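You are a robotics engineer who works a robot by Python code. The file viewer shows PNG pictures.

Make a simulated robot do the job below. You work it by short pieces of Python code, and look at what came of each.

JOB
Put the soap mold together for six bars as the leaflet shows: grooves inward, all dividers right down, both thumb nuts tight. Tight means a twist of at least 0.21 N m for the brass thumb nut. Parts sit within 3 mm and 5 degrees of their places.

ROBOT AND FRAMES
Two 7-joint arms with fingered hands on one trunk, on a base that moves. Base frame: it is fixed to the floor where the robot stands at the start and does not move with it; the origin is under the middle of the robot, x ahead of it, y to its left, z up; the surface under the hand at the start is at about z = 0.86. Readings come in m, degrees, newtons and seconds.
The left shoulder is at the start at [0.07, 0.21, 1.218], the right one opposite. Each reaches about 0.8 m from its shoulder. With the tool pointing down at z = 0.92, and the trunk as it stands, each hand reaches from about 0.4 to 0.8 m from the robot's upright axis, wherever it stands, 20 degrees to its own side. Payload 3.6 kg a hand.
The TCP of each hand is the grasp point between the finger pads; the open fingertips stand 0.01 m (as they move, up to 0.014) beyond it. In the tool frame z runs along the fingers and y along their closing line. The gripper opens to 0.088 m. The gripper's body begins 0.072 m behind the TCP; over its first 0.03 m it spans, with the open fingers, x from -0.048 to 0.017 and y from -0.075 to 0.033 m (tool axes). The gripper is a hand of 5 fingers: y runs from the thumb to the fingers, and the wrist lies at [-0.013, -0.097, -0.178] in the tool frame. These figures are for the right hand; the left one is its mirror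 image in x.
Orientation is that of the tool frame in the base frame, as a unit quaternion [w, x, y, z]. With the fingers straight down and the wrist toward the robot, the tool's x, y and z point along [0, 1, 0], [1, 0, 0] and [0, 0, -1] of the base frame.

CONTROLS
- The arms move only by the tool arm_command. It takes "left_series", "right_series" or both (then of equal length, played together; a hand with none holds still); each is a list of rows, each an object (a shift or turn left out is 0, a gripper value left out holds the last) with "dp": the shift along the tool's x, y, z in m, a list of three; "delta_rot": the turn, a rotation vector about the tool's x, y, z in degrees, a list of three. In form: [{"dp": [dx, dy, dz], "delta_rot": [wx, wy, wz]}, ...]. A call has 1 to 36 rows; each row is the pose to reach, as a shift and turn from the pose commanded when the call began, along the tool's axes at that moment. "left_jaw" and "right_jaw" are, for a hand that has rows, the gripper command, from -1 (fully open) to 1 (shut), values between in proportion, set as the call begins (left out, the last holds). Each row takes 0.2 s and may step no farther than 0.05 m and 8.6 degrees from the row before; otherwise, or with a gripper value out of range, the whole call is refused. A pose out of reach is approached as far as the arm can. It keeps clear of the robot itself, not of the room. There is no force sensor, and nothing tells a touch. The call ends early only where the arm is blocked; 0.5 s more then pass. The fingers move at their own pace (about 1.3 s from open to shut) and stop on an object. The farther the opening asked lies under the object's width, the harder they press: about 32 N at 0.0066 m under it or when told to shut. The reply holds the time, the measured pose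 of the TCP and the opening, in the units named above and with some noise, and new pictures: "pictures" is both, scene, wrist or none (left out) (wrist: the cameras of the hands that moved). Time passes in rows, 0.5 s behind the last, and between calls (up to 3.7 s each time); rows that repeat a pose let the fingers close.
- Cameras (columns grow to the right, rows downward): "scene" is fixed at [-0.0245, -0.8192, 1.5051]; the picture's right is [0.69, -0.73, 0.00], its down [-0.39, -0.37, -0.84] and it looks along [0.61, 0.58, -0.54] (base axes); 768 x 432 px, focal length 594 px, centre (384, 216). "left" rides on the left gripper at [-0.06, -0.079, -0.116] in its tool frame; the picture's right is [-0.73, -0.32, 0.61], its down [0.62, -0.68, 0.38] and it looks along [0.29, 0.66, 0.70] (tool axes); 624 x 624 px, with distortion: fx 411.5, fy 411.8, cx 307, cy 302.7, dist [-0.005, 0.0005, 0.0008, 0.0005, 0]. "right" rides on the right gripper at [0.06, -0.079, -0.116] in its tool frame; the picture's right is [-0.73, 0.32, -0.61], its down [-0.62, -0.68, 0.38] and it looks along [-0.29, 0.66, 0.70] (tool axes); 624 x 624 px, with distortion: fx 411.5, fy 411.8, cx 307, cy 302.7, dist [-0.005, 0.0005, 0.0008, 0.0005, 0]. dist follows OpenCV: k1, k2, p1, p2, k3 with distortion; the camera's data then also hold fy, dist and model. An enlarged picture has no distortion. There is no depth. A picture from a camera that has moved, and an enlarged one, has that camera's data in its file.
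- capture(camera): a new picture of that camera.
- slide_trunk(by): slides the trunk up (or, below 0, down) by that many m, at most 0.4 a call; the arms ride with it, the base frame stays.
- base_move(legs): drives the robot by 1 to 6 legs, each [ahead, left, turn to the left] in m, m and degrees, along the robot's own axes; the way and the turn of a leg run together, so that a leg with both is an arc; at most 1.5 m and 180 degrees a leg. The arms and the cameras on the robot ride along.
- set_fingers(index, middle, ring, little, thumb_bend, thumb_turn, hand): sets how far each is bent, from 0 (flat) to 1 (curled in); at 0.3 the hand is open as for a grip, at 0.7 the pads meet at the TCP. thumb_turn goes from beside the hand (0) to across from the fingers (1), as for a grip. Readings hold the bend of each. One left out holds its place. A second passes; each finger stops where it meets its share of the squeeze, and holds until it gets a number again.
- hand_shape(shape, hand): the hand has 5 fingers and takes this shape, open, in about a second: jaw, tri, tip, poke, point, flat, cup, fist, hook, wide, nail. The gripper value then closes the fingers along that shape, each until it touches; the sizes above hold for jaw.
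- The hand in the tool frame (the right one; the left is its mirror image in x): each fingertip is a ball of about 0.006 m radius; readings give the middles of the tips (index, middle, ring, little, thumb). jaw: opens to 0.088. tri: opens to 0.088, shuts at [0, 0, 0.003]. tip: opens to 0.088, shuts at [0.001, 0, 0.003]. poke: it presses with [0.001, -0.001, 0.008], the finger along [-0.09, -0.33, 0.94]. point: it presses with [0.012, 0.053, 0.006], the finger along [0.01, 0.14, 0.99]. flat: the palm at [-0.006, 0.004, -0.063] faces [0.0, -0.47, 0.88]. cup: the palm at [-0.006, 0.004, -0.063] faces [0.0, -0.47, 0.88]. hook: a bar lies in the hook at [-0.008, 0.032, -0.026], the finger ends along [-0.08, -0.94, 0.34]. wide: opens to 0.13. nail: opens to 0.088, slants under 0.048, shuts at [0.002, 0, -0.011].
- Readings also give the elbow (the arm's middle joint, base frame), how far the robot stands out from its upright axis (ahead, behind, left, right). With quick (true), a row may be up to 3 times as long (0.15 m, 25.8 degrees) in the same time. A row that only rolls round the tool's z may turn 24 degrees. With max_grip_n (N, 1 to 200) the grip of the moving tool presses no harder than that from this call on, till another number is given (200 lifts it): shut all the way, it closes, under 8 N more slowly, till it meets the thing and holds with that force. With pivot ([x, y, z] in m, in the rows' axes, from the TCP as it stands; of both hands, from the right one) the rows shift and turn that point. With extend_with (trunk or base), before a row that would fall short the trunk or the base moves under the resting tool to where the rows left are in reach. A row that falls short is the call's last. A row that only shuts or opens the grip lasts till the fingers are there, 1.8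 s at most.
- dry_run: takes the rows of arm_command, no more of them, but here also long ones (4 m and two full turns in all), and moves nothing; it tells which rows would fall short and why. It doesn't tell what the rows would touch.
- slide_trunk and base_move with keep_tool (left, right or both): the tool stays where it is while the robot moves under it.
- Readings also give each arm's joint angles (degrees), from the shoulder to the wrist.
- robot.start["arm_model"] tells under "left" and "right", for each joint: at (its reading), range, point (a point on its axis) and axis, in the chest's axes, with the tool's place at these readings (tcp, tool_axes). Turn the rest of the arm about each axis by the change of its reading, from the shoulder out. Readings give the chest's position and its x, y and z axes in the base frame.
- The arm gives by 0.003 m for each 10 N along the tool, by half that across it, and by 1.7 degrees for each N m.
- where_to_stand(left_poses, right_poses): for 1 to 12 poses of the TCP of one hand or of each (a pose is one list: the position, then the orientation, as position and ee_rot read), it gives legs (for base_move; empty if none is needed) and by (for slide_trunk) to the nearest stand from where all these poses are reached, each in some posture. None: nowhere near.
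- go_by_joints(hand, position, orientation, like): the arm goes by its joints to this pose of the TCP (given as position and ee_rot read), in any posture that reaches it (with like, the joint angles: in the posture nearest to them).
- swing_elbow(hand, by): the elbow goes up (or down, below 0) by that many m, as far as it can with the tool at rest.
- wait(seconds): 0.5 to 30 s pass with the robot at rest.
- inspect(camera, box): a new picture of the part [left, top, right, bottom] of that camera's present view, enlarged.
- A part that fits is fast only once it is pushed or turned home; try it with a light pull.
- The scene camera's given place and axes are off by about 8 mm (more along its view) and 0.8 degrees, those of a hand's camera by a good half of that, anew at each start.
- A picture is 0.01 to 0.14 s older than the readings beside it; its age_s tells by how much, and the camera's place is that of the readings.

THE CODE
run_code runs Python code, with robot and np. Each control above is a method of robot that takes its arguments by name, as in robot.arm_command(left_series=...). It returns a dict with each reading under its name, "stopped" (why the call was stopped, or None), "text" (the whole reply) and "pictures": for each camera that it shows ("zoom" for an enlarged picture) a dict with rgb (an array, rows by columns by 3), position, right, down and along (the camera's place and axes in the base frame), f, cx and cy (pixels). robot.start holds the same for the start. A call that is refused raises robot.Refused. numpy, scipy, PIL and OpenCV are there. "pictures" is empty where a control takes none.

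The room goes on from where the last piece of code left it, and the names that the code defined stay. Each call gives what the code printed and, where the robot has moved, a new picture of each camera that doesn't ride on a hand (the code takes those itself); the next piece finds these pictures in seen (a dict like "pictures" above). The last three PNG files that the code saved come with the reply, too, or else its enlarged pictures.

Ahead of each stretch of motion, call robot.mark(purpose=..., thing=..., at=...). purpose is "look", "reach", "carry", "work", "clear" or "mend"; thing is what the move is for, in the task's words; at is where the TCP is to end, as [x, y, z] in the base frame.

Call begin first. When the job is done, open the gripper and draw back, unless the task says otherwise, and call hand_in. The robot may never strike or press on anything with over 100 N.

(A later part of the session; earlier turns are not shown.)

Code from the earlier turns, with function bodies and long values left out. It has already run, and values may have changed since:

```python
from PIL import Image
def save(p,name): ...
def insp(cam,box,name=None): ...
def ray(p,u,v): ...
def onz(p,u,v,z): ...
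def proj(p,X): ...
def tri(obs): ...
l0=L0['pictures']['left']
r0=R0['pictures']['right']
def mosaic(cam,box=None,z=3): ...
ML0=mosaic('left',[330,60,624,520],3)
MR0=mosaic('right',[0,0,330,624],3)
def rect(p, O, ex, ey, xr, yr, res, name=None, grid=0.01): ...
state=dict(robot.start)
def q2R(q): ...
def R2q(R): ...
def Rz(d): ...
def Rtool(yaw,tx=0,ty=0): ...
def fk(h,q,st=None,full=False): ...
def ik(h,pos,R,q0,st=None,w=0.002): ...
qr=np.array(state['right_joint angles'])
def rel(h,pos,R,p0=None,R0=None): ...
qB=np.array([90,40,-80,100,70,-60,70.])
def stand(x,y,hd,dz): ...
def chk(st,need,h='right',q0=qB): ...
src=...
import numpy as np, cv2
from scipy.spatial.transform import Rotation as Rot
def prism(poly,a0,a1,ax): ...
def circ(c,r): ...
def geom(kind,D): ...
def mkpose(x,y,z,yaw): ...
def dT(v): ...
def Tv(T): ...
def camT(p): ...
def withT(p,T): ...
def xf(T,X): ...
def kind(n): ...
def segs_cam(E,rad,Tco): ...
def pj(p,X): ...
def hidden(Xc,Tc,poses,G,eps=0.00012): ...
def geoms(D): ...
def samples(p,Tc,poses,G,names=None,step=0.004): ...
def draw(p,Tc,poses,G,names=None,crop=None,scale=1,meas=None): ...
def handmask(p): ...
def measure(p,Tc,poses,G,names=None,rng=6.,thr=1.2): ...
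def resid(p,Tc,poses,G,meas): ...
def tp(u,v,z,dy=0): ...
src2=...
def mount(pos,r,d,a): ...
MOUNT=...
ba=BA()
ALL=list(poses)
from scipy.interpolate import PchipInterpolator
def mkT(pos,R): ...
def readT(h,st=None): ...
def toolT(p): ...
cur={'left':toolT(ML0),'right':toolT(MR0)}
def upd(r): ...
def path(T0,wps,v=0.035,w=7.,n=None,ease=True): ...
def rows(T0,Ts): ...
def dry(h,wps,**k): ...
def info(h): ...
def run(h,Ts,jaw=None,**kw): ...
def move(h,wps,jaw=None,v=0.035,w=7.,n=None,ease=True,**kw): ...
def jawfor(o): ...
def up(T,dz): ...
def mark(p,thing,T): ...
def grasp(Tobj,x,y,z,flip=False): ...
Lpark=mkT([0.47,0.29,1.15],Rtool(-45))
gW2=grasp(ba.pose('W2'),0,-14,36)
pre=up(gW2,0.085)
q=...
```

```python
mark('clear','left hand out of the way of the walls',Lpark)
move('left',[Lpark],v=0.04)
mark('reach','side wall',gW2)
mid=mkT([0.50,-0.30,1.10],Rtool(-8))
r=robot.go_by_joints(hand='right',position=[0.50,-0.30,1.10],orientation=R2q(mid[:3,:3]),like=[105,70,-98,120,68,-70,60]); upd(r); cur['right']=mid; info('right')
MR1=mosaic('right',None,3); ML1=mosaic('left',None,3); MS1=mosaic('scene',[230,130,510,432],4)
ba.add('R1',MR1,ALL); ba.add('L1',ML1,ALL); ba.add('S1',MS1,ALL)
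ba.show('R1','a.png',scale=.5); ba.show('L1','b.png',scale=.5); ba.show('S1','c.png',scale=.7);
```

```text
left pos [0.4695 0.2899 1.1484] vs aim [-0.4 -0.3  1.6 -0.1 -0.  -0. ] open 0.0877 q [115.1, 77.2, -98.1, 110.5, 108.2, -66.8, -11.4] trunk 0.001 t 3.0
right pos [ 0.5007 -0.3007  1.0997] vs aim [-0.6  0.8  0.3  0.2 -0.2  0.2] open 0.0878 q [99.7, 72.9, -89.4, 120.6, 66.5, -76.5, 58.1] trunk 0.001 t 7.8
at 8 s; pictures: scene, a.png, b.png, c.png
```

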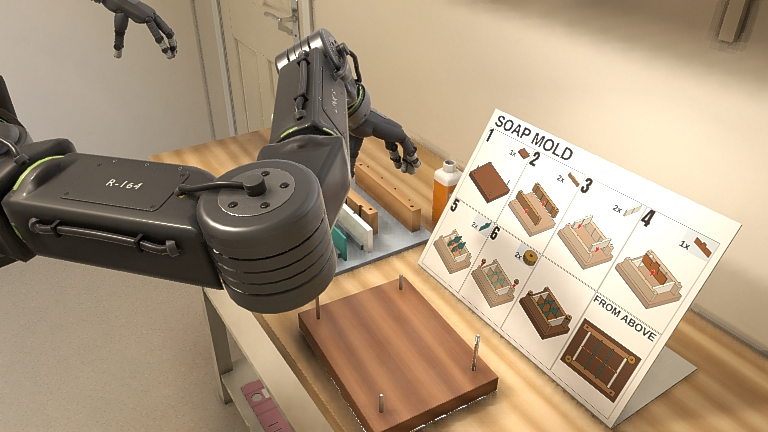

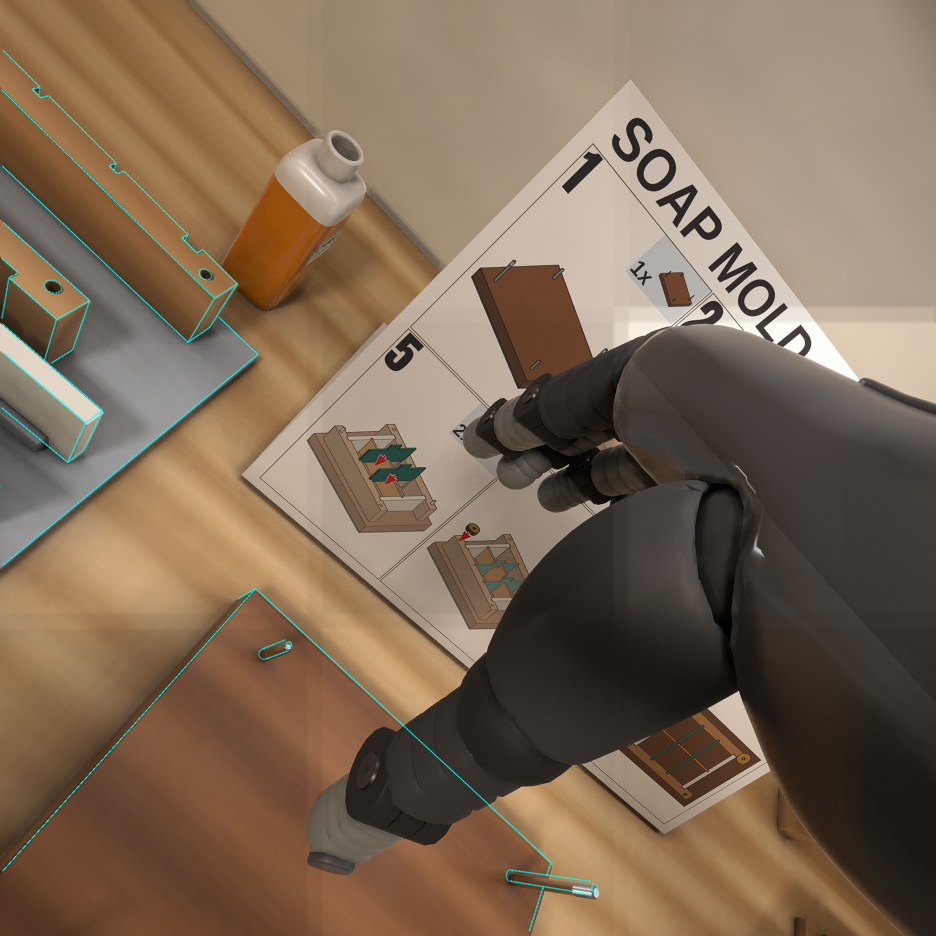

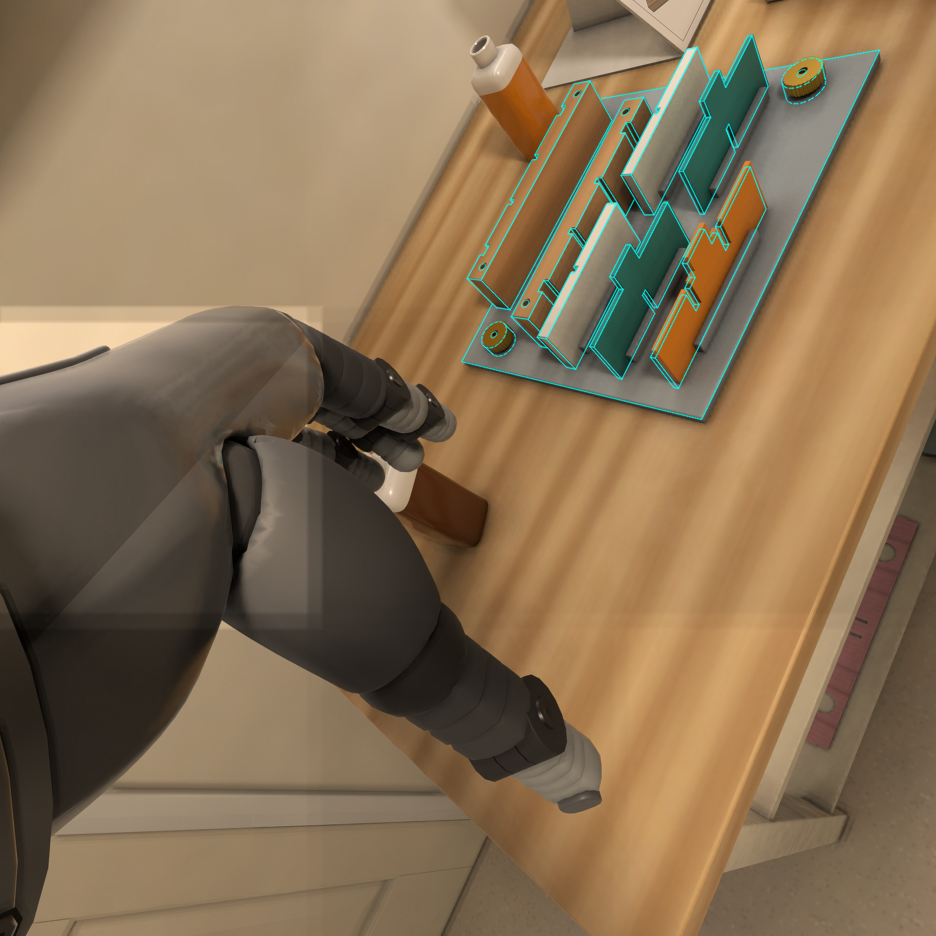

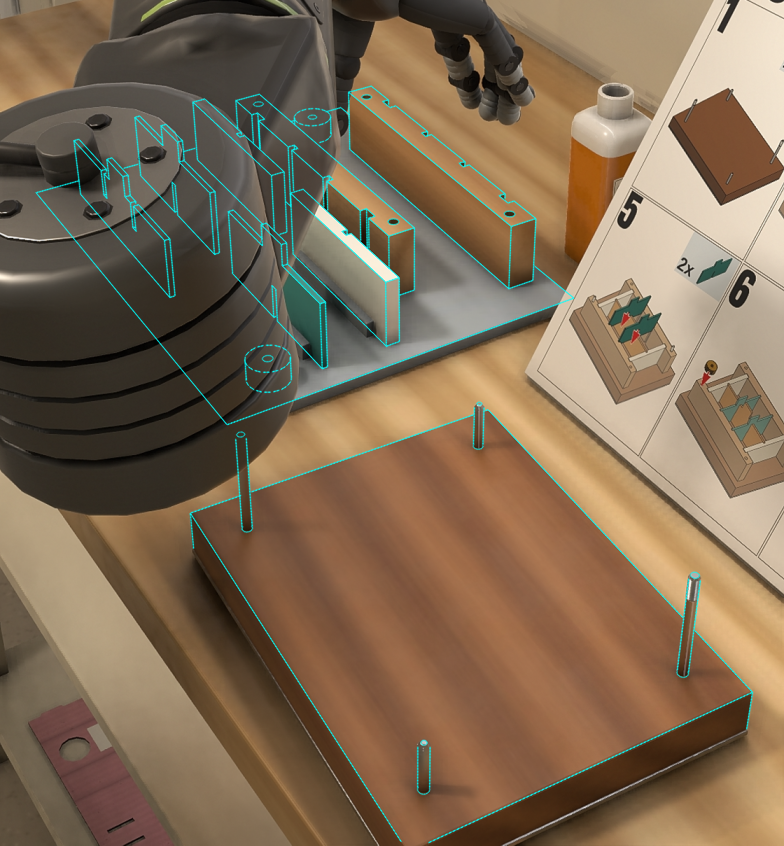

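```python
del ba.views['S1']
for rng in (10,5):
    ba.remeasure(['R1','L1'],rng); print(ba.solve(['R1','L1'],['n:R1','n:L1'],3,c=2))
vs=['L0','R0','S0','R1','L1']
def report():
    print({k:round(v,2) for k,v in ba.D().items()})
    for k in ba.v:
        if not k.startswith('d:') and k in ba.sd: print(k,np.round(ba.v[k],2),np.round(ba.sd[k],2))
for rng in (4,2.5):
    ba.remeasure(vs,rng); print(ba.solve(vs,list(ba.v),2,c=0.7))
report()
def est(vn):
    V=ba.views[vn]; return toolT(V['p'])@dT(ba.v['n:'+vn])
cur['right']=est('R1'); cur['left']=est('L1')
gW2=grasp(ba.pose('W2'),0,-14,38); pre=up(gW2,0.055)
dry('right',[up(pre,0.04),pre,gW2])
```

```text
{'R1': (552, 0.5, 0.76), 'L1': (1589, 0.43, 0.7)}
{'R1': (558, 0.44, 0.85), 'L1': (1577, 0.36, 0.76)}
{'L0': (1243, 0.16, 0.94), 'R0': (675, 0.18, 0.91), 'S0': (1339, 0.17, 0.92), 'R1': (557, 0.15, 0.94), 'L1': (1505, 0.23, 0.86)}
{'L0': (1222, 0.15, 0.95), 'R0': (662, 0.18, 0.9), 'S0': (1319, 0.15, 0.95), 'R1': (546, 0.15, 0.96), 'L1': (1429, 0.22, 0.92)}
{'Lw': 111.66, 'Tw': 9.86, 'H': 49.77, 'hy': 97.88, 'hx': 1.98, 'hr': 3.55, 'gw': 79.89, 'ww': 5.58, 'gn': 25.57, 'wn': 2.77, 'gd': 4.94, 'Lp': 63.8, 'Tp': 4.92, 'Hp': 49.99, 'pw': 2.72, 'pd': 3.98, 'Lg': 63.7, 'Tg': 1.9, 'Hg': 50.23, 'tw': 13.87, 'th': 16.03, 'Lo': 79.51, 'Ho': 45.87, 'sw': 2.64, 'sh': 25.55, 'bx': 94.02, 'by': 124.03, 'bt': 26.0, 'px': 71.83, 'pr': 2.75, 'pl': 64.49, 'ps': 30.25, 'nr': 13.94, 'nh': 16.31, 'nhr': 3.2, 'tx': 129.23, 'ty': 159.62, 'tt': 6.0, 'ptl': 1.98, 'pts': 1.2}
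zT [868.4] [2.03]
zB [890.54] [2.01]
o:W2 [654.26 -61.01 -13.86] [1.31 1.26 0.14]
o:W1 [ 721.34 -110.72  165.16] [1.35 1.33 0.14]
o:P1 [636.42   7.67 -14.01] [1.29 1.21 0.15]
o:P2 [ 598.68 -143.37  -14.07] [1.41 1.35 0.15]
o:G1 [588.03  19.89 -14.04] [1.31 1.21 0.15]
o:G2 [ 550.25 -131.3   -14.05] [1.44 1.35 0.15]
o:O [536.37  14.67 -14.01] [1.36 1.23 0.15]
o:N1 [735.96  37.53 -14.08] [1.28 1.23 0.01]
o:N2 [ 502.24 -176.76    0.  ] [1.54 1.44 0.01]
o:T [618.88 -68.48 -13.97] [1.34 1.26 0.14]
o:B [ 428.82 -404.9   -16.88] [1.93 1.91 0.14]
m:scene [ 1.31  7.28 -2.28  0.4  -0.36 -0.68] [2.98 1.9  4.02 0.03 0.12 0.08]
m:left [-0.53  2.79 -2.94 -0.    0.45 -0.19] [1.57 1.43 2.15 0.12 0.1  0.13]
m:right [ 1.05 -2.94  6.48 -0.43  0.1  -0.22] [1.84 1.74 2.12 0.12 0.1  0.13]
n:L0 [ 0.   -0.09 -0.07  0.06  0.08 -0.03] [0.75 0.75 0.58 0.09 0.09 0.08]
n:R0 [ 0.33 -0.11 -0.58 -0.02 -0.09  0.14] [0.62 0.64 0.58 0.09 0.09 0.08]
n:R1 [-0.3   0.39  0.57  0.06  0.06 -0.12] [0.6  0.62 0.57 0.09 0.09 0.08]
n:L1 [ 0.13 -0.09  0.07 -0.05 -0.12  0.04] [0.76 0.76 0.58 0.09 0.09 0.08]
every row is in reach
at 8 s; pictures: scene
```

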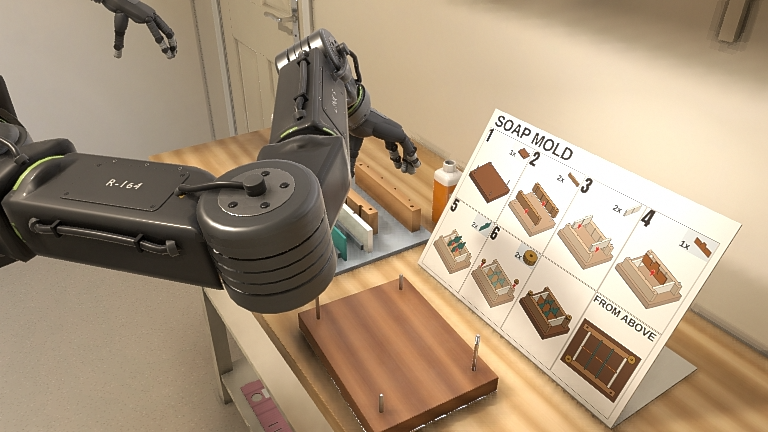

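```python
mark('reach','side wall',gW2)
r=robot.hand_shape(shape='tri',hand='right'); upd(r)
move('right',[up(pre,0.045)@dT([-12,-8,0,0,0,0]),pre],jaw=jawfor(0.04),v=0.04)
print(state['right_fingertips'],state['right_bend'])
MR2=mosaic('right',None,3); ML2=mosaic('left',[300,0,624,300],4)
ba.add('R2',MR2,ALL); ba.add('L2',ML2,ALL)
ba.show('R2','a.png',scale=.6); save(ML2,'b.png')
```

```text
right pos [ 0.6508 -0.0724  0.9597] vs aim [ 2.1 -0.6  1.7 -0.2 -0.1 -0.4] open 0.0395 q [94.1, 17.4, -111.7, 75.8, 59.5, -62.9, 85.7] trunk -0.0 t 11.9
[[0.0069, 0.0259, 0.003], [-0.0071, 0.026, 0.0035], [-0.0213, -0.0063, -0.0456], [-0.03, -0.0075, -0.0521], [0.0002, -0.0259, 0.0022]] [0.52, 0.52, 0.95, 0.96, 0.53, 1.0]
at 12 s; pictures: scene, a.png, b.png
```

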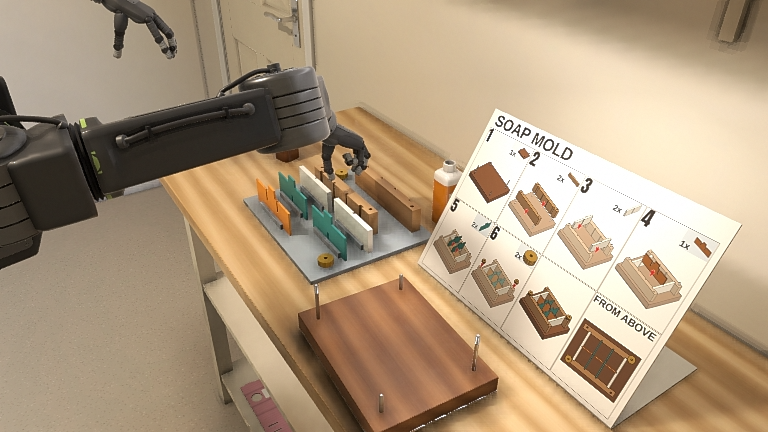

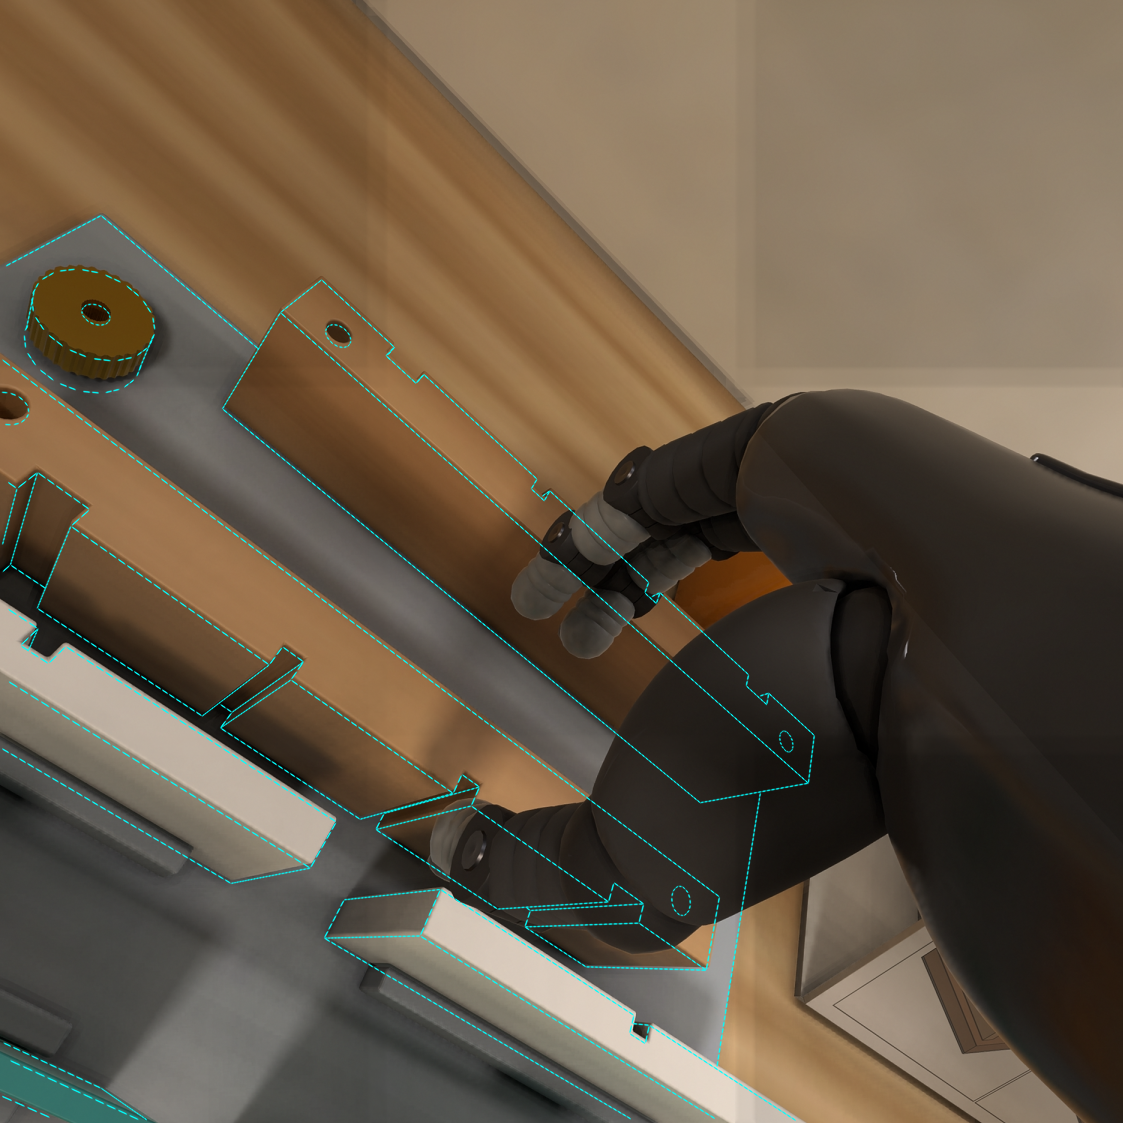

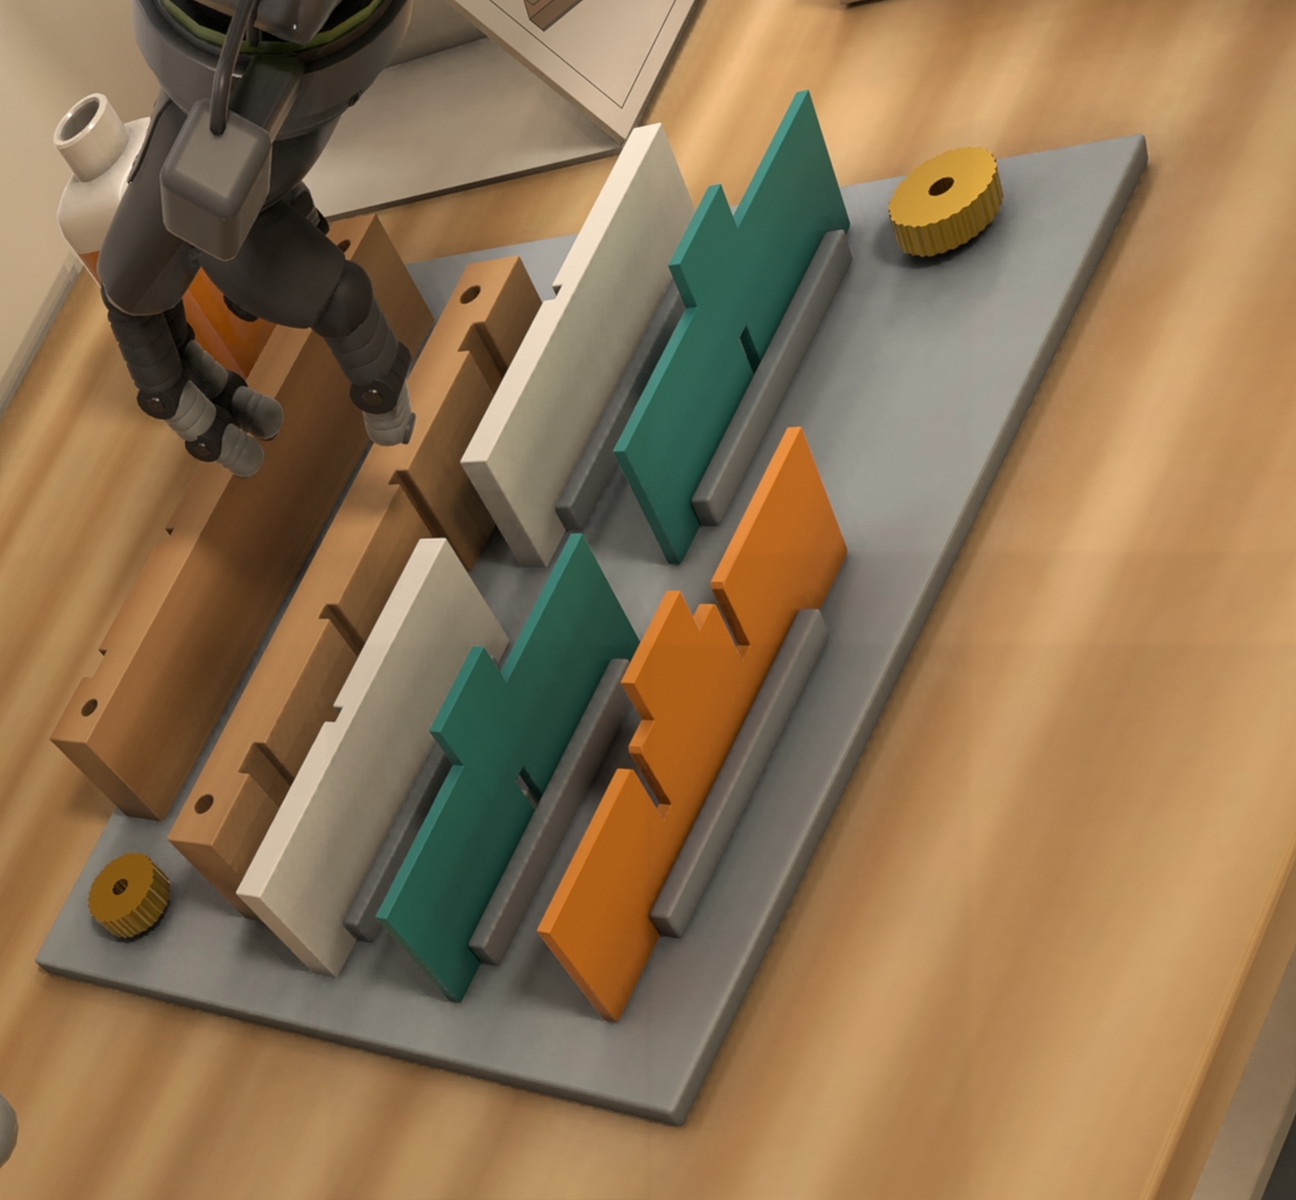

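```python
src=src.replace("add(circ((0,0,0),r)); cyl(0,0,0,h,r)","add(circ((0,0,g('nk')),r)); cyl(0,0,g('nk'),h,r)").replace("B=[(-r*a,r*a,-r*b,r*b,0,h)","B=[(-r*a,r*a,-r*b,r*b,g('nk'),h)").replace("tt=6.)","tt=6.,nk=5.)")
exec(src); ba.set('d:nk',5,2)
for k in ('Ho','sh','nh'): ba.prior['d:'+k]=(ba.v['d:'+k].copy(),np.array([3.]))
MS2=mosaic('scene',[230,130,510,432],4); ba.add('S2',MS2,ALL)
ML2['polys']=[[(90,0),(420,0),(420,450),(220,480),(90,300)]]
for rng in (14,7,4):
    ba.remeasure(['R2','L2'],rng); print(ba.solve(['R2','L2'],['n:R2','n:L2'],3,c=2))
vs=['L0','R0','S0','R1','L2','R2','S2']
for rng in (5,3):
    ba.remeasure(vs,rng); print(ba.solve(vs,list(ba.v),2,c=0.7))
report()
def tipimg(vn,Tt,tips,crop,scale,name):
    p=ba.pic(vn); im=cv2.resize(p['rgb'][crop[1]:crop[3],crop[0]:crop[2]],None,fx=scale,fy=scale,interpolation=cv2.INTER_CUBIC)
    im=np.clip(255*(im/255.)**0.7,0,255).astype(np.uint8)
    for t in tips:
        X=xf(Tt,np.array(t)); d=X-p['position']; d/=np.linalg.norm(d); a=np.cross(d,[0,0,1]); a/=np.linalg.norm(a); b=np.cross(d,a)
        for u in proj(p,[X+0.006*(a*np.cos(s)+b*np.sin(s)) for s in np.linspace(0,6.28,40)]):
            cv2.circle(im,(int((u[0]-crop[0]+.5)*scale),int((u[1]-crop[1]+.5)*scale)),1,(0,255,255),-1)
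    Image.fromarray(im).save(name)
tips=[state['right_fingertips'][i] for i in (0,1,4)]
tipimg('R2',est('R2'),tips,[680,880,1120,1500],1.5,'a.png'); tipimg('L2',est('R2'),tips,[150,330,450,520],3,'b.png')
ba.show('L2','c.png')
print(Tv(np.linalg.inv(cur['right'])@est('R2')))
```

```text
{'R2': (572, 0.62, 0.63), 'L2': (1459, 0.73, 0.6)}
{'R2': (572, 0.51, 0.68), 'L2': (1458, 0.5, 0.76)}
{'R2': (558, 0.44, 0.76), 'L2': (1351, 0.4, 0.85)}
{'L0': (1249, 0.19, 0.91), 'R0': (665, 0.19, 0.86), 'S0': (1333, 0.15, 0.92), 'R1': (552, 0.17, 0.94), 'L2': (1392, 0.38, 0.8), 'R2': (567, 0.32, 0.82), 'S2': (1881, 0.18, 0.9)}
{'L0': (1245, 0.17, 0.93), 'R0': (666, 0.17, 0.87), 'S0': (1332, 0.14, 0.94), 'R1': (549, 0.18, 0.95), 'L2': (1342, 0.32, 0.87), 'R2': (549, 0.28, 0.89), 'S2': (1876, 0.16, 0.95)}
{'Lw': 111.78, 'Tw': 9.86, 'H': 49.79, 'hy': 97.96, 'hx': 2.0, 'hr': 3.56, 'gw': 79.94, 'ww': 5.55, 'gn': 25.46, 'wn': 2.71, 'gd': 4.98, 'Lp': 63.84, 'Tp': 4.92, 'Hp': 49.88, 'pw': 2.68, 'pd': 3.96, 'Lg': 63.69, 'Tg': 1.9, 'Hg': 50.18, 'tw': 13.84, 'th': 15.97, 'Lo': 78.19, 'Ho': 49.55, 'sw': 2.56, 'sh': 25.49, 'bx': 94.08, 'by': 124.21, 'bt': 26.0, 'px': 71.88, 'pr': 2.76, 'pl': 64.49, 'ps': 30.08, 'nr': 14.0, 'nh': 16.29, 'nhr': 3.33, 'tx': 129.43, 'ty': 159.74, 'tt': 6.0, 'ptl': 1.98, 'pts': 1.22, 'nk': 5.4}
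zT [867.83] [1.97]
zB [890.06] [1.96]
o:W2 [656.35 -60.35 -13.9 ] [1.26 1.18 0.11]
o:W1 [ 723.55 -110.08  165.13] [1.26 1.2  0.11]
o:P1 [638.58   8.45 -14.06] [1.26 1.17 0.11]
o:P2 [ 600.77 -142.68  -14.1 ] [1.31 1.23 0.11]
o:G1 [590.18  20.74 -14.08] [1.28 1.19 0.11]
o:G2 [ 552.29 -130.52  -14.08] [1.34 1.24 0.11]
o:O [537.54  15.5  -14.07] [1.31 1.21 0.11]
o:N1 [738.22  38.26 -14.08] [1.24 1.17 0.01]
o:N2 [ 504.16 -175.9    -0.  ] [1.4  1.29 0.01]
o:T [621.02 -67.8  -14.03] [1.28 1.19 0.11]
o:B [ 430.43 -404.25  -16.92] [1.62 1.54 0.11]
m:scene [ 1.19  6.56 -1.4   0.39 -0.3  -0.66] [2.41 1.78 2.94 0.02 0.09 0.06]
m:left [-1.68  2.09 -1.26  0.03  0.4  -0.19] [1.55 1.39 2.   0.1  0.09 0.11]
m:right [ 0.33 -4.04  7.67 -0.43  0.15 -0.17] [1.59 1.44 1.88 0.09 0.08 0.1 ]
n:L0 [ 0.22 -0.26  0.23  0.08  0.    0.02] [0.74 0.73 0.57 0.08 0.09 0.08]
n:R0 [ 0.25 -0.18 -0.76 -0.05 -0.1   0.14] [0.61 0.62 0.5  0.07 0.07 0.07]
n:R1 [-0.02  0.53  0.15  0.06  0.03 -0.11] [0.49 0.48 0.47 0.07 0.07 0.07]
n:L1 [0. 0. 0. 0. 0. 0.] [0.8  0.8  0.8  0.12 0.12 0.12]
n:R2 [-0.12 -0.03  0.63  0.03  0.04 -0.01] [0.64 0.64 0.52 0.07 0.07 0.07]
n:L2 [-0.05  0.17 -0.27 -0.06 -0.05 -0.01] [0.75 0.74 0.57 0.08 0.08 0.08]
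[ 2.0493 -2.5671  1.8597 -0.2924 -0.0717 -0.3364]
at 12 s; pictures: a.png, b.png, c.png
```

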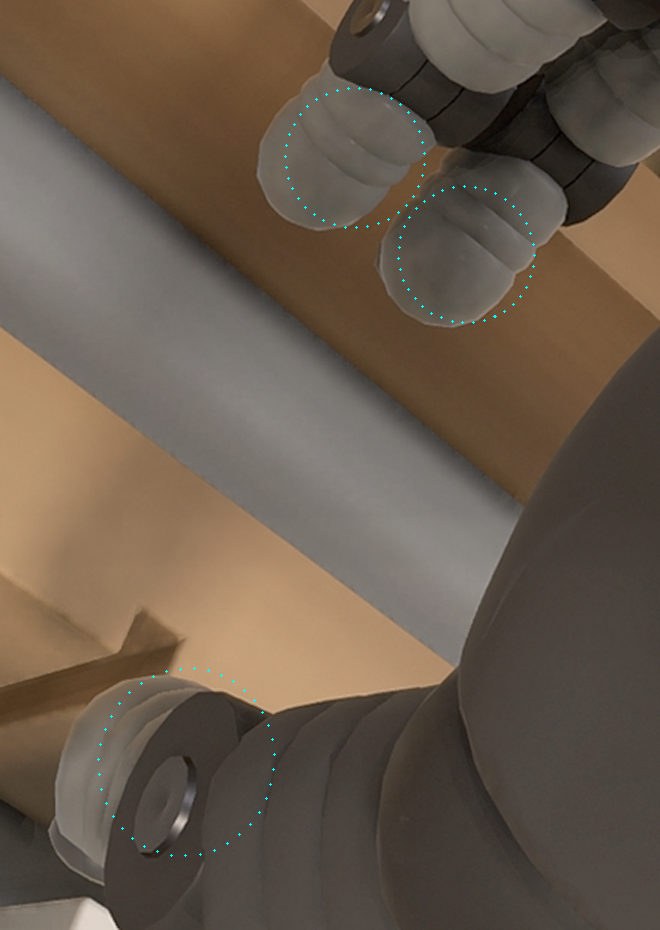

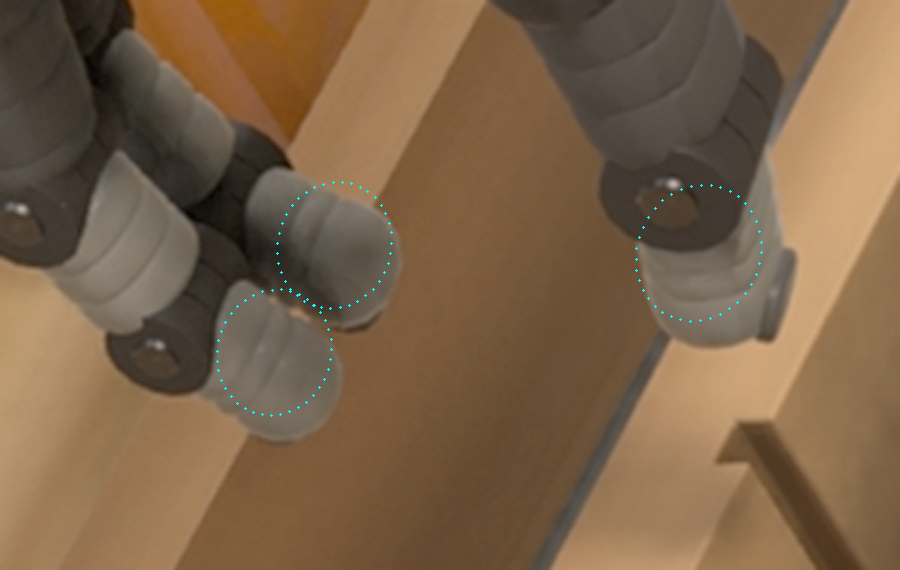

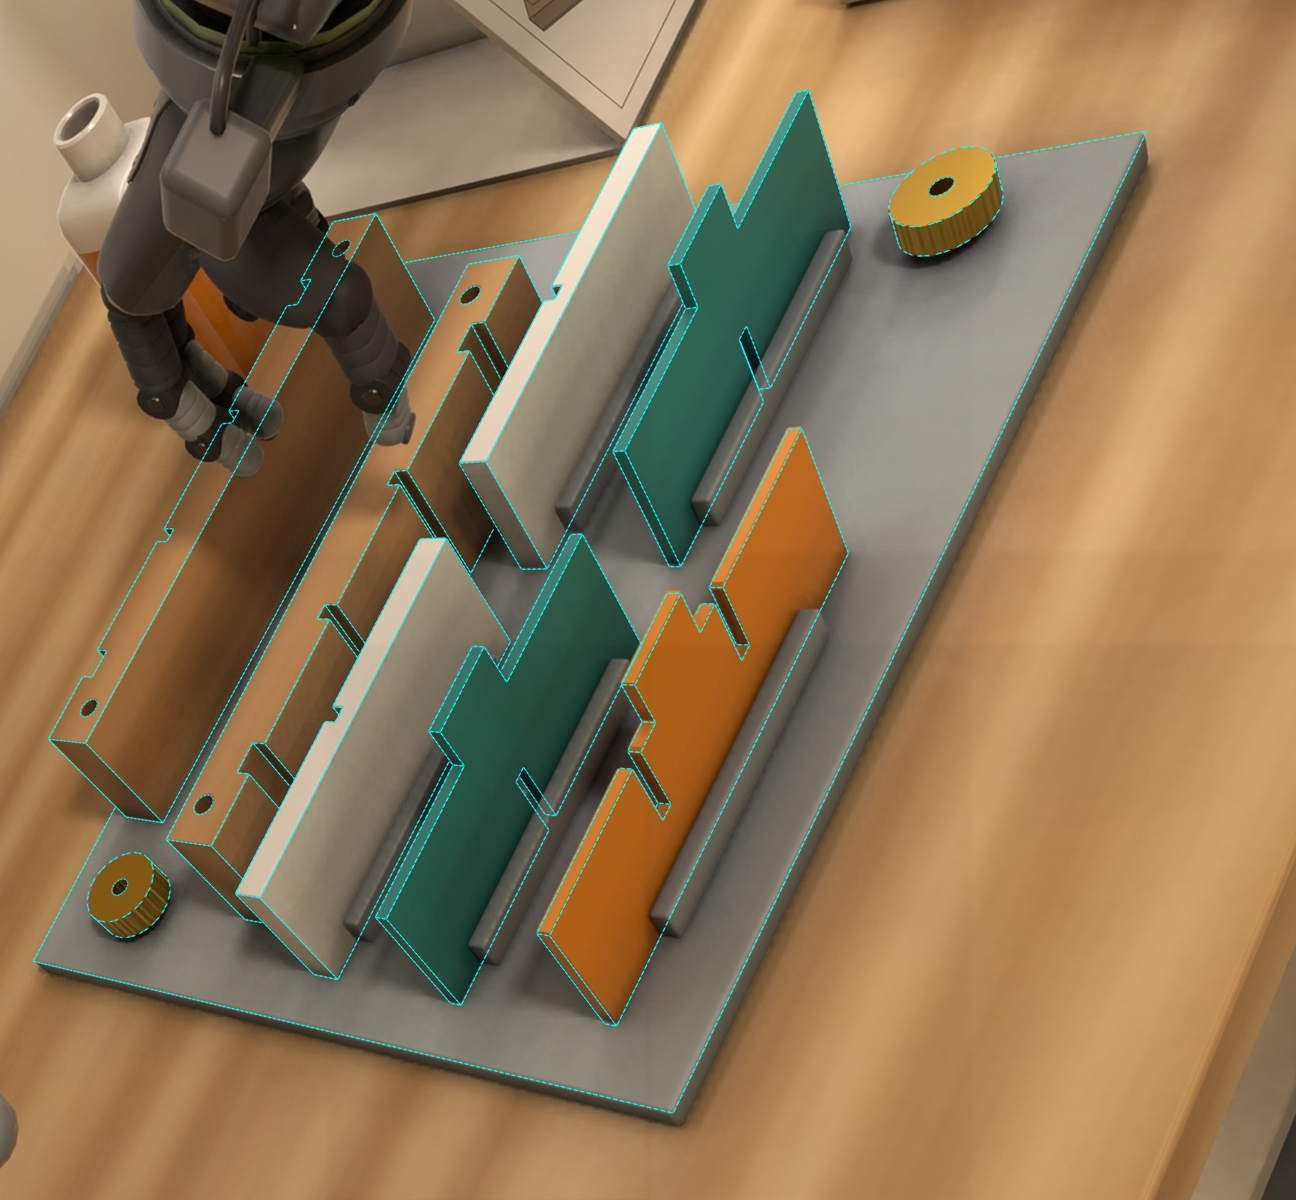

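```python
src2=src2.replace("        return np.concatenate(r)\n","""        for tv,X,uv,w in V.get('tips',[]):
            Tt=toolT(s.views[tv]['p'])@dT(s.v['n:'+tv])
            r.append((pj(V['p'],xf(np.linalg.inv(Tc)@Tt,np.array(X)))-np.array(uv))*w)
        return np.concatenate(r)
""").replace("(k[:2]=='n:' and k[2:]!=vn)","(k[:2]=='n:' and k[2:]!=vn and not V.get('tips'))")
exec(src2); ba.__class__=BA
ba.views['R2']['tips']=[('R2',tips[0],(897.5,988.2),.25),('R2',tips[1],(977.5,1051.5),.25),('R2',tips[2],(774.8,1391.5),.1)]
ba.views['L2']['tips']=[('R2',tips[0],(243.8,456.5),.4),('R2',tips[1],(263.8,418.8),.4),('R2',tips[2],(385.5,423.5),.4)]
print(ba.solve(vs,list(ba.v),2,c=3));print(ba.solve(vs,list(ba.v),2,c=0.7))
report()
tipimg('R2',est('R2'),tips,[680,880,1120,1500],1.2,'a.png'); tipimg('L2',est('R2'),tips,[150,330,450,520],3,'b.png')
print(Tv(np.linalg.inv(cur['right'])@est('R2')), state['robot x, y, heading'],state['chest axes'])
```

```text
{'L0': (1245, 0.24, 0.92), 'R0': (666, 0.21, 0.88), 'S0': (1332, 0.16, 0.94), 'R1': (549, 0.2, 0.96), 'L2': (1348, 0.37, 0.89), 'R2': (555, 0.35, 0.87), 'S2': (1876, 0.19, 0.94)}
{'L0': (1245, 0.17, 0.93), 'R0': (666, 0.17, 0.87), 'S0': (1332, 0.14, 0.94), 'R1': (549, 0.18, 0.95), 'L2': (1348, 0.32, 0.87), 'R2': (555, 0.28, 0.89), 'S2': (1876, 0.16, 0.95)}
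{'Lw': 111.83, 'Tw': 9.86, 'H': 49.81, 'hy': 98.0, 'hx': 2.0, 'hr': 3.56, 'gw': 79.97, 'ww': 5.56, 'gn': 25.47, 'wn': 2.72, 'gd': 4.99, 'Lp': 63.87, 'Tp': 4.92, 'Hp': 49.9, 'pw': 2.69, 'pd': 3.96, 'Lg': 63.71, 'Tg': 1.9, 'Hg': 50.2, 'tw': 13.84, 'th': 15.98, 'Lo': 78.22, 'Ho': 49.57, 'sw': 2.57, 'sh': 25.5, 'bx': 94.12, 'by': 124.26, 'bt': 26.0, 'px': 71.91, 'pr': 2.76, 'pl': 64.51, 'ps': 30.1, 'nr': 14.0, 'nh': 16.3, 'nhr': 3.33, 'tx': 129.48, 'ty': 159.81, 'tt': 6.0, 'ptl': 1.98, 'pts': 1.22, 'nk': 5.41}
zT [869.85] [1.05]
zB [892.09] [1.04]
o:W2 [656.56 -61.25 -13.86] [0.8  0.78 0.1 ]
o:W1 [ 723.82 -110.95  165.16] [0.83 0.77 0.1 ]
o:P1 [638.74   7.57 -14.02] [0.81 0.82 0.11]
o:P2 [ 601.01 -143.64  -14.07] [0.78 0.76 0.1 ]
o:G1 [590.31  19.84 -14.04] [0.8  0.83 0.11]
o:G2 [ 552.5  -131.5   -14.05] [0.77 0.78 0.11]
o:O [537.65  14.57 -14.04] [0.79 0.85 0.11]
o:N1 [738.41  37.46 -14.08] [0.88 0.85 0.01]
o:N2 [ 504.38 -176.93   -0.  ] [0.79 0.8  0.01]
o:T [621.22 -68.72 -14.  ] [0.78 0.78 0.1 ]
o:B [ 430.76 -405.43  -16.89] [0.96 0.94 0.1 ]
m:scene [ 2.64  5.09 -3.34  0.39 -0.33 -0.68] [2.01 0.91 1.82 0.02 0.09 0.06]
m:left [-2.45  0.56 -2.8   0.01  0.39 -0.21] [1.11 0.95 1.28 0.1  0.09 0.11]
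m:right [ 2.63 -4.46  6.69 -0.41  0.14 -0.2 ] [0.42 0.42 1.29 0.09 0.08 0.1 ]
n:L0 [ 0.09 -0.45  0.17  0.08  0.    0.02] [0.7  0.67 0.57 0.08 0.09 0.08]
n:R0 [ 0.18 -0.31 -0.71 -0.05 -0.1   0.14] [0.6  0.59 0.49 0.07 0.07 0.07]
n:R1 [ 0.05  0.52  0.22  0.06  0.03 -0.11] [0.48 0.47 0.47 0.07 0.07 0.07]
n:L1 [0. 0. 0. 0. 0. 0.] [0.8  0.8  0.8  0.12 0.12 0.12]
n:R2 [ 0.17 -0.05  0.76  0.03  0.04 -0.01] [0.58 0.55 0.5  0.07 0.07 0.07]
n:L2 [ 0.05  0.43 -0.31 -0.06 -0.05 -0.02] [0.7  0.69 0.57 0.08 0.08 0.08]
[ 2.3337 -2.5966  1.9966 -0.2922 -0.0707 -0.3379] [-0.0034, -0.0002, -0.2] [[1.0, 0.0, -0.0029], [0.0, 1.0, -0.0011], [0.0029, 0.0011, 1.0]]
at 12 s; pictures: a.png, b.png
```

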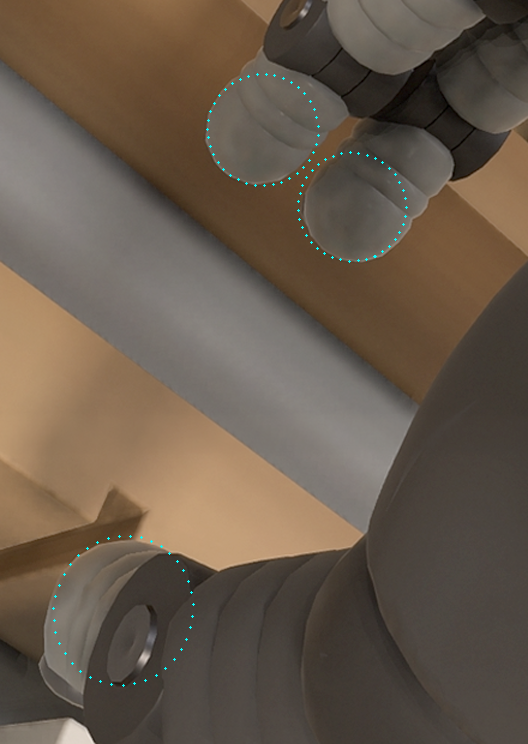

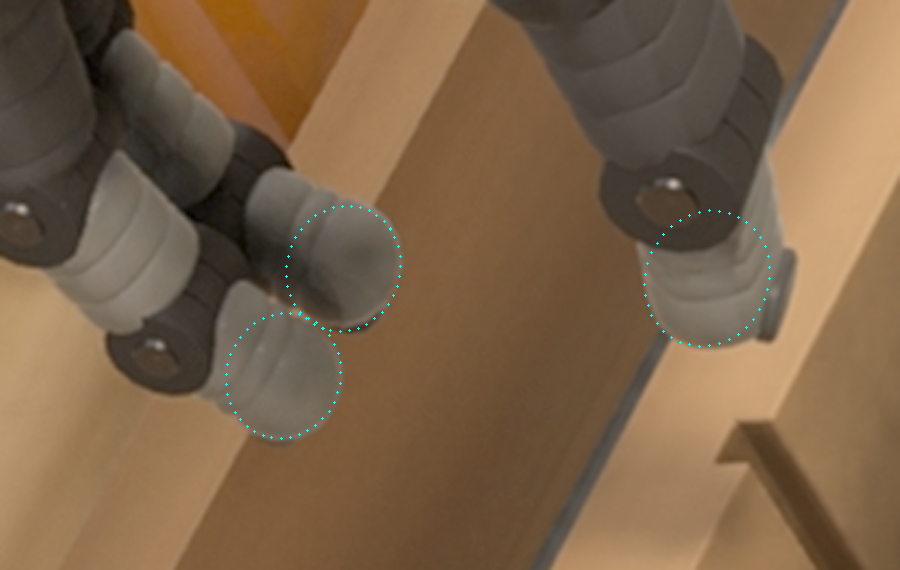

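```python
cur['right']=est('R2')
gW2=grasp(ba.pose('W2'),0,-14.5,37)
mark('reach','side wall',gW2)
move('right',[up(gW2,0.03),gW2],v=0.02)
run('right',[gW2],jaw=1)
print(state['right_fingertips'],state['right_bend'])
MR3=mosaic('right',[0,100,500,624],3); ML3=mosaic('left',[300,0,624,300],4)
ba.add('R3',MR3,ALL); ba.add('L3',ML3,ALL); ba.v['n:L3']=ba.v['n:L2'].copy()
ba.show('R3','a.png',scale=.7); ba.show('L3','b.png',crop=[0,100,700,950])
```

```text
right pos [ 0.6561 -0.0766  0.9066] vs aim [-0.5  3.2  0.3  0.3  0.1  0.1] open 0.0395 q [87.8, 15.8, -112.3, 70.2, 55.7, -58.8, 86.4] trunk -0.0 t 13.2
right pos [ 0.6562 -0.0772  0.9062] vs aim [-1.1  3.5  0.7  0.2  0.1  0.1] open 0.012 q [87.7, 15.9, -112.4, 70.2, 55.6, -58.7, 86.5] trunk -0.0 t 15.2
[[0.006, 0.0131, 0.0025], [-0.0072, 0.012, 0.0027], [-0.0217, -0.0062, -0.0508], [-0.0298, -0.0056, -0.0561], [0.0013, -0.0138, 0.0022]] [0.64, 0.65, 0.99, 1.0, 0.62, 1.0]
at 15 s; pictures: scene, a.png, b.png
```

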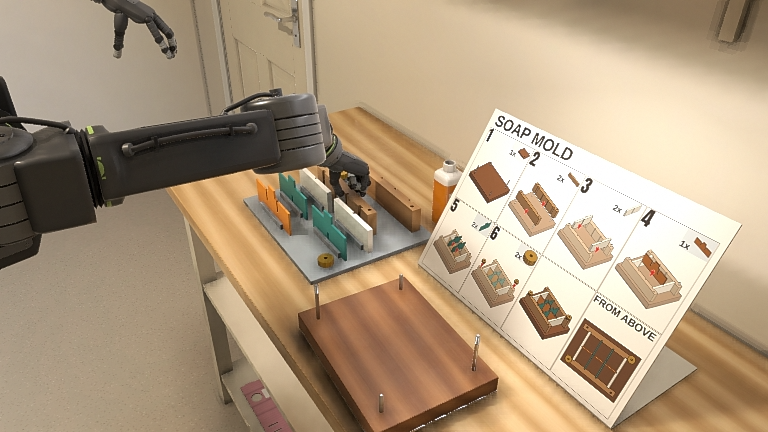

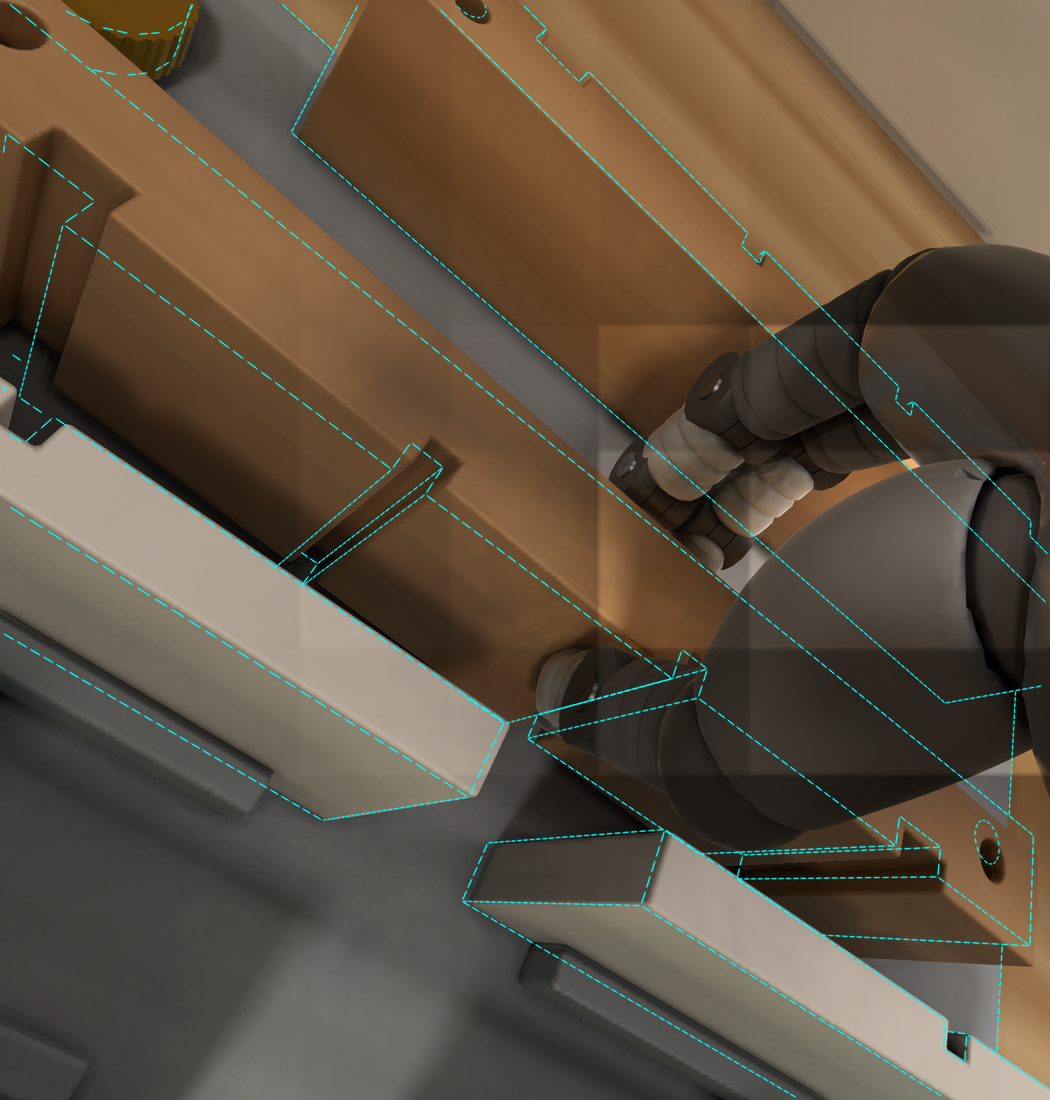

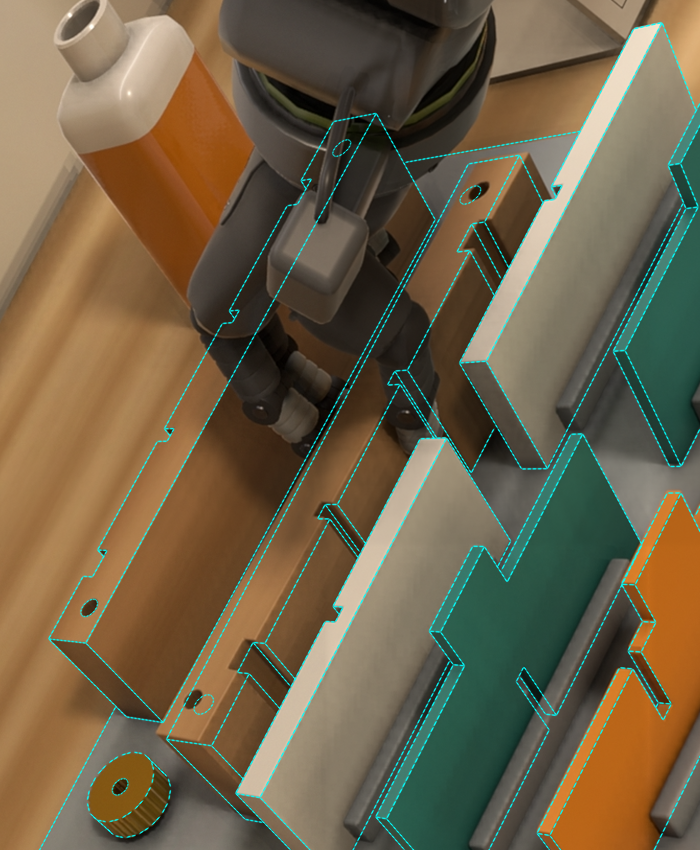

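```python
def free(key,T0,sig=(10,10,10,5,5,5),base=None):
    ba.attach[key]=(base,T0); ba.set('f:'+key,np.zeros(6),sig)
def swap(objs,key): 
    n=key.split('@')[0]; return [k for k in objs if k.split('@')[0]!=n]+[key]
def fit(vns,keys,rngs=(20,10,5,3),c=None,quiet=False):
    for rng in rngs:
        ba.remeasure(vns,rng); o=ba.solve(vns,keys,3,c=c or max(0.8,rng/4))
    if not quiet: print(o)
    return o
ba.views['R3']['use']=['W1','P1','P2']; fit(['R3'],['n:R3'],(12,6,3))
ba.views['L3']['use']=['W1','P1','P2','G1','G2','O','T']; fit(['L3'],['n:L3'],(4,3))
free('W2@3',ba.pose('W2')@dT([1.5,0,0,0,0,-1.5]))
for vn in ('R3','L3'): ba.views[vn]['objs']=swap(ALL,'W2@3'); ba.views[vn]['use']=['W2']
fit(['L3'],['f:W2@3'],(8,5,3)); fit(['R3','L3'],['f:W2@3'],(10,5,3))
print(Tv(np.linalg.inv(ba.pose('W2'))@ba.pose('W2@3')))
print('est vs aim',Tv(np.linalg.inv(cur['right'])@est('R3')),'cam vs read',Tv(np.linalg.inv(readT('right'))@toolT(MR3)), ba.v['n:R3'])
ba.show('R3','a.png',scale=.7); ba.show('L3','b.png',crop=[0,100,700,950]);
```

```text
{'R3': (200, 0.17, 0.91)}
{'L3': (1087, 0.37, 0.82)}
{'L3': (218, 0.17, 0.98)}
{'R3': (212, 0.31, 0.84), 'L3': (223, 0.24, 0.97)}
[ 1.102  -1.2372  0.029  -0.0847  0.486  -2.5042]
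est vs aim [-2.1006  1.4102  0.6995  0.1386  0.181   0.143 ] cam vs read [-2.0858 -1.5355  0.6623 -0.0079 -0.0214  0.0699] [ 1.056  -0.5218 -0.6122 -0.0339  0.0613 -0.0346]
at 15 s; pictures: a.png, b.png
```

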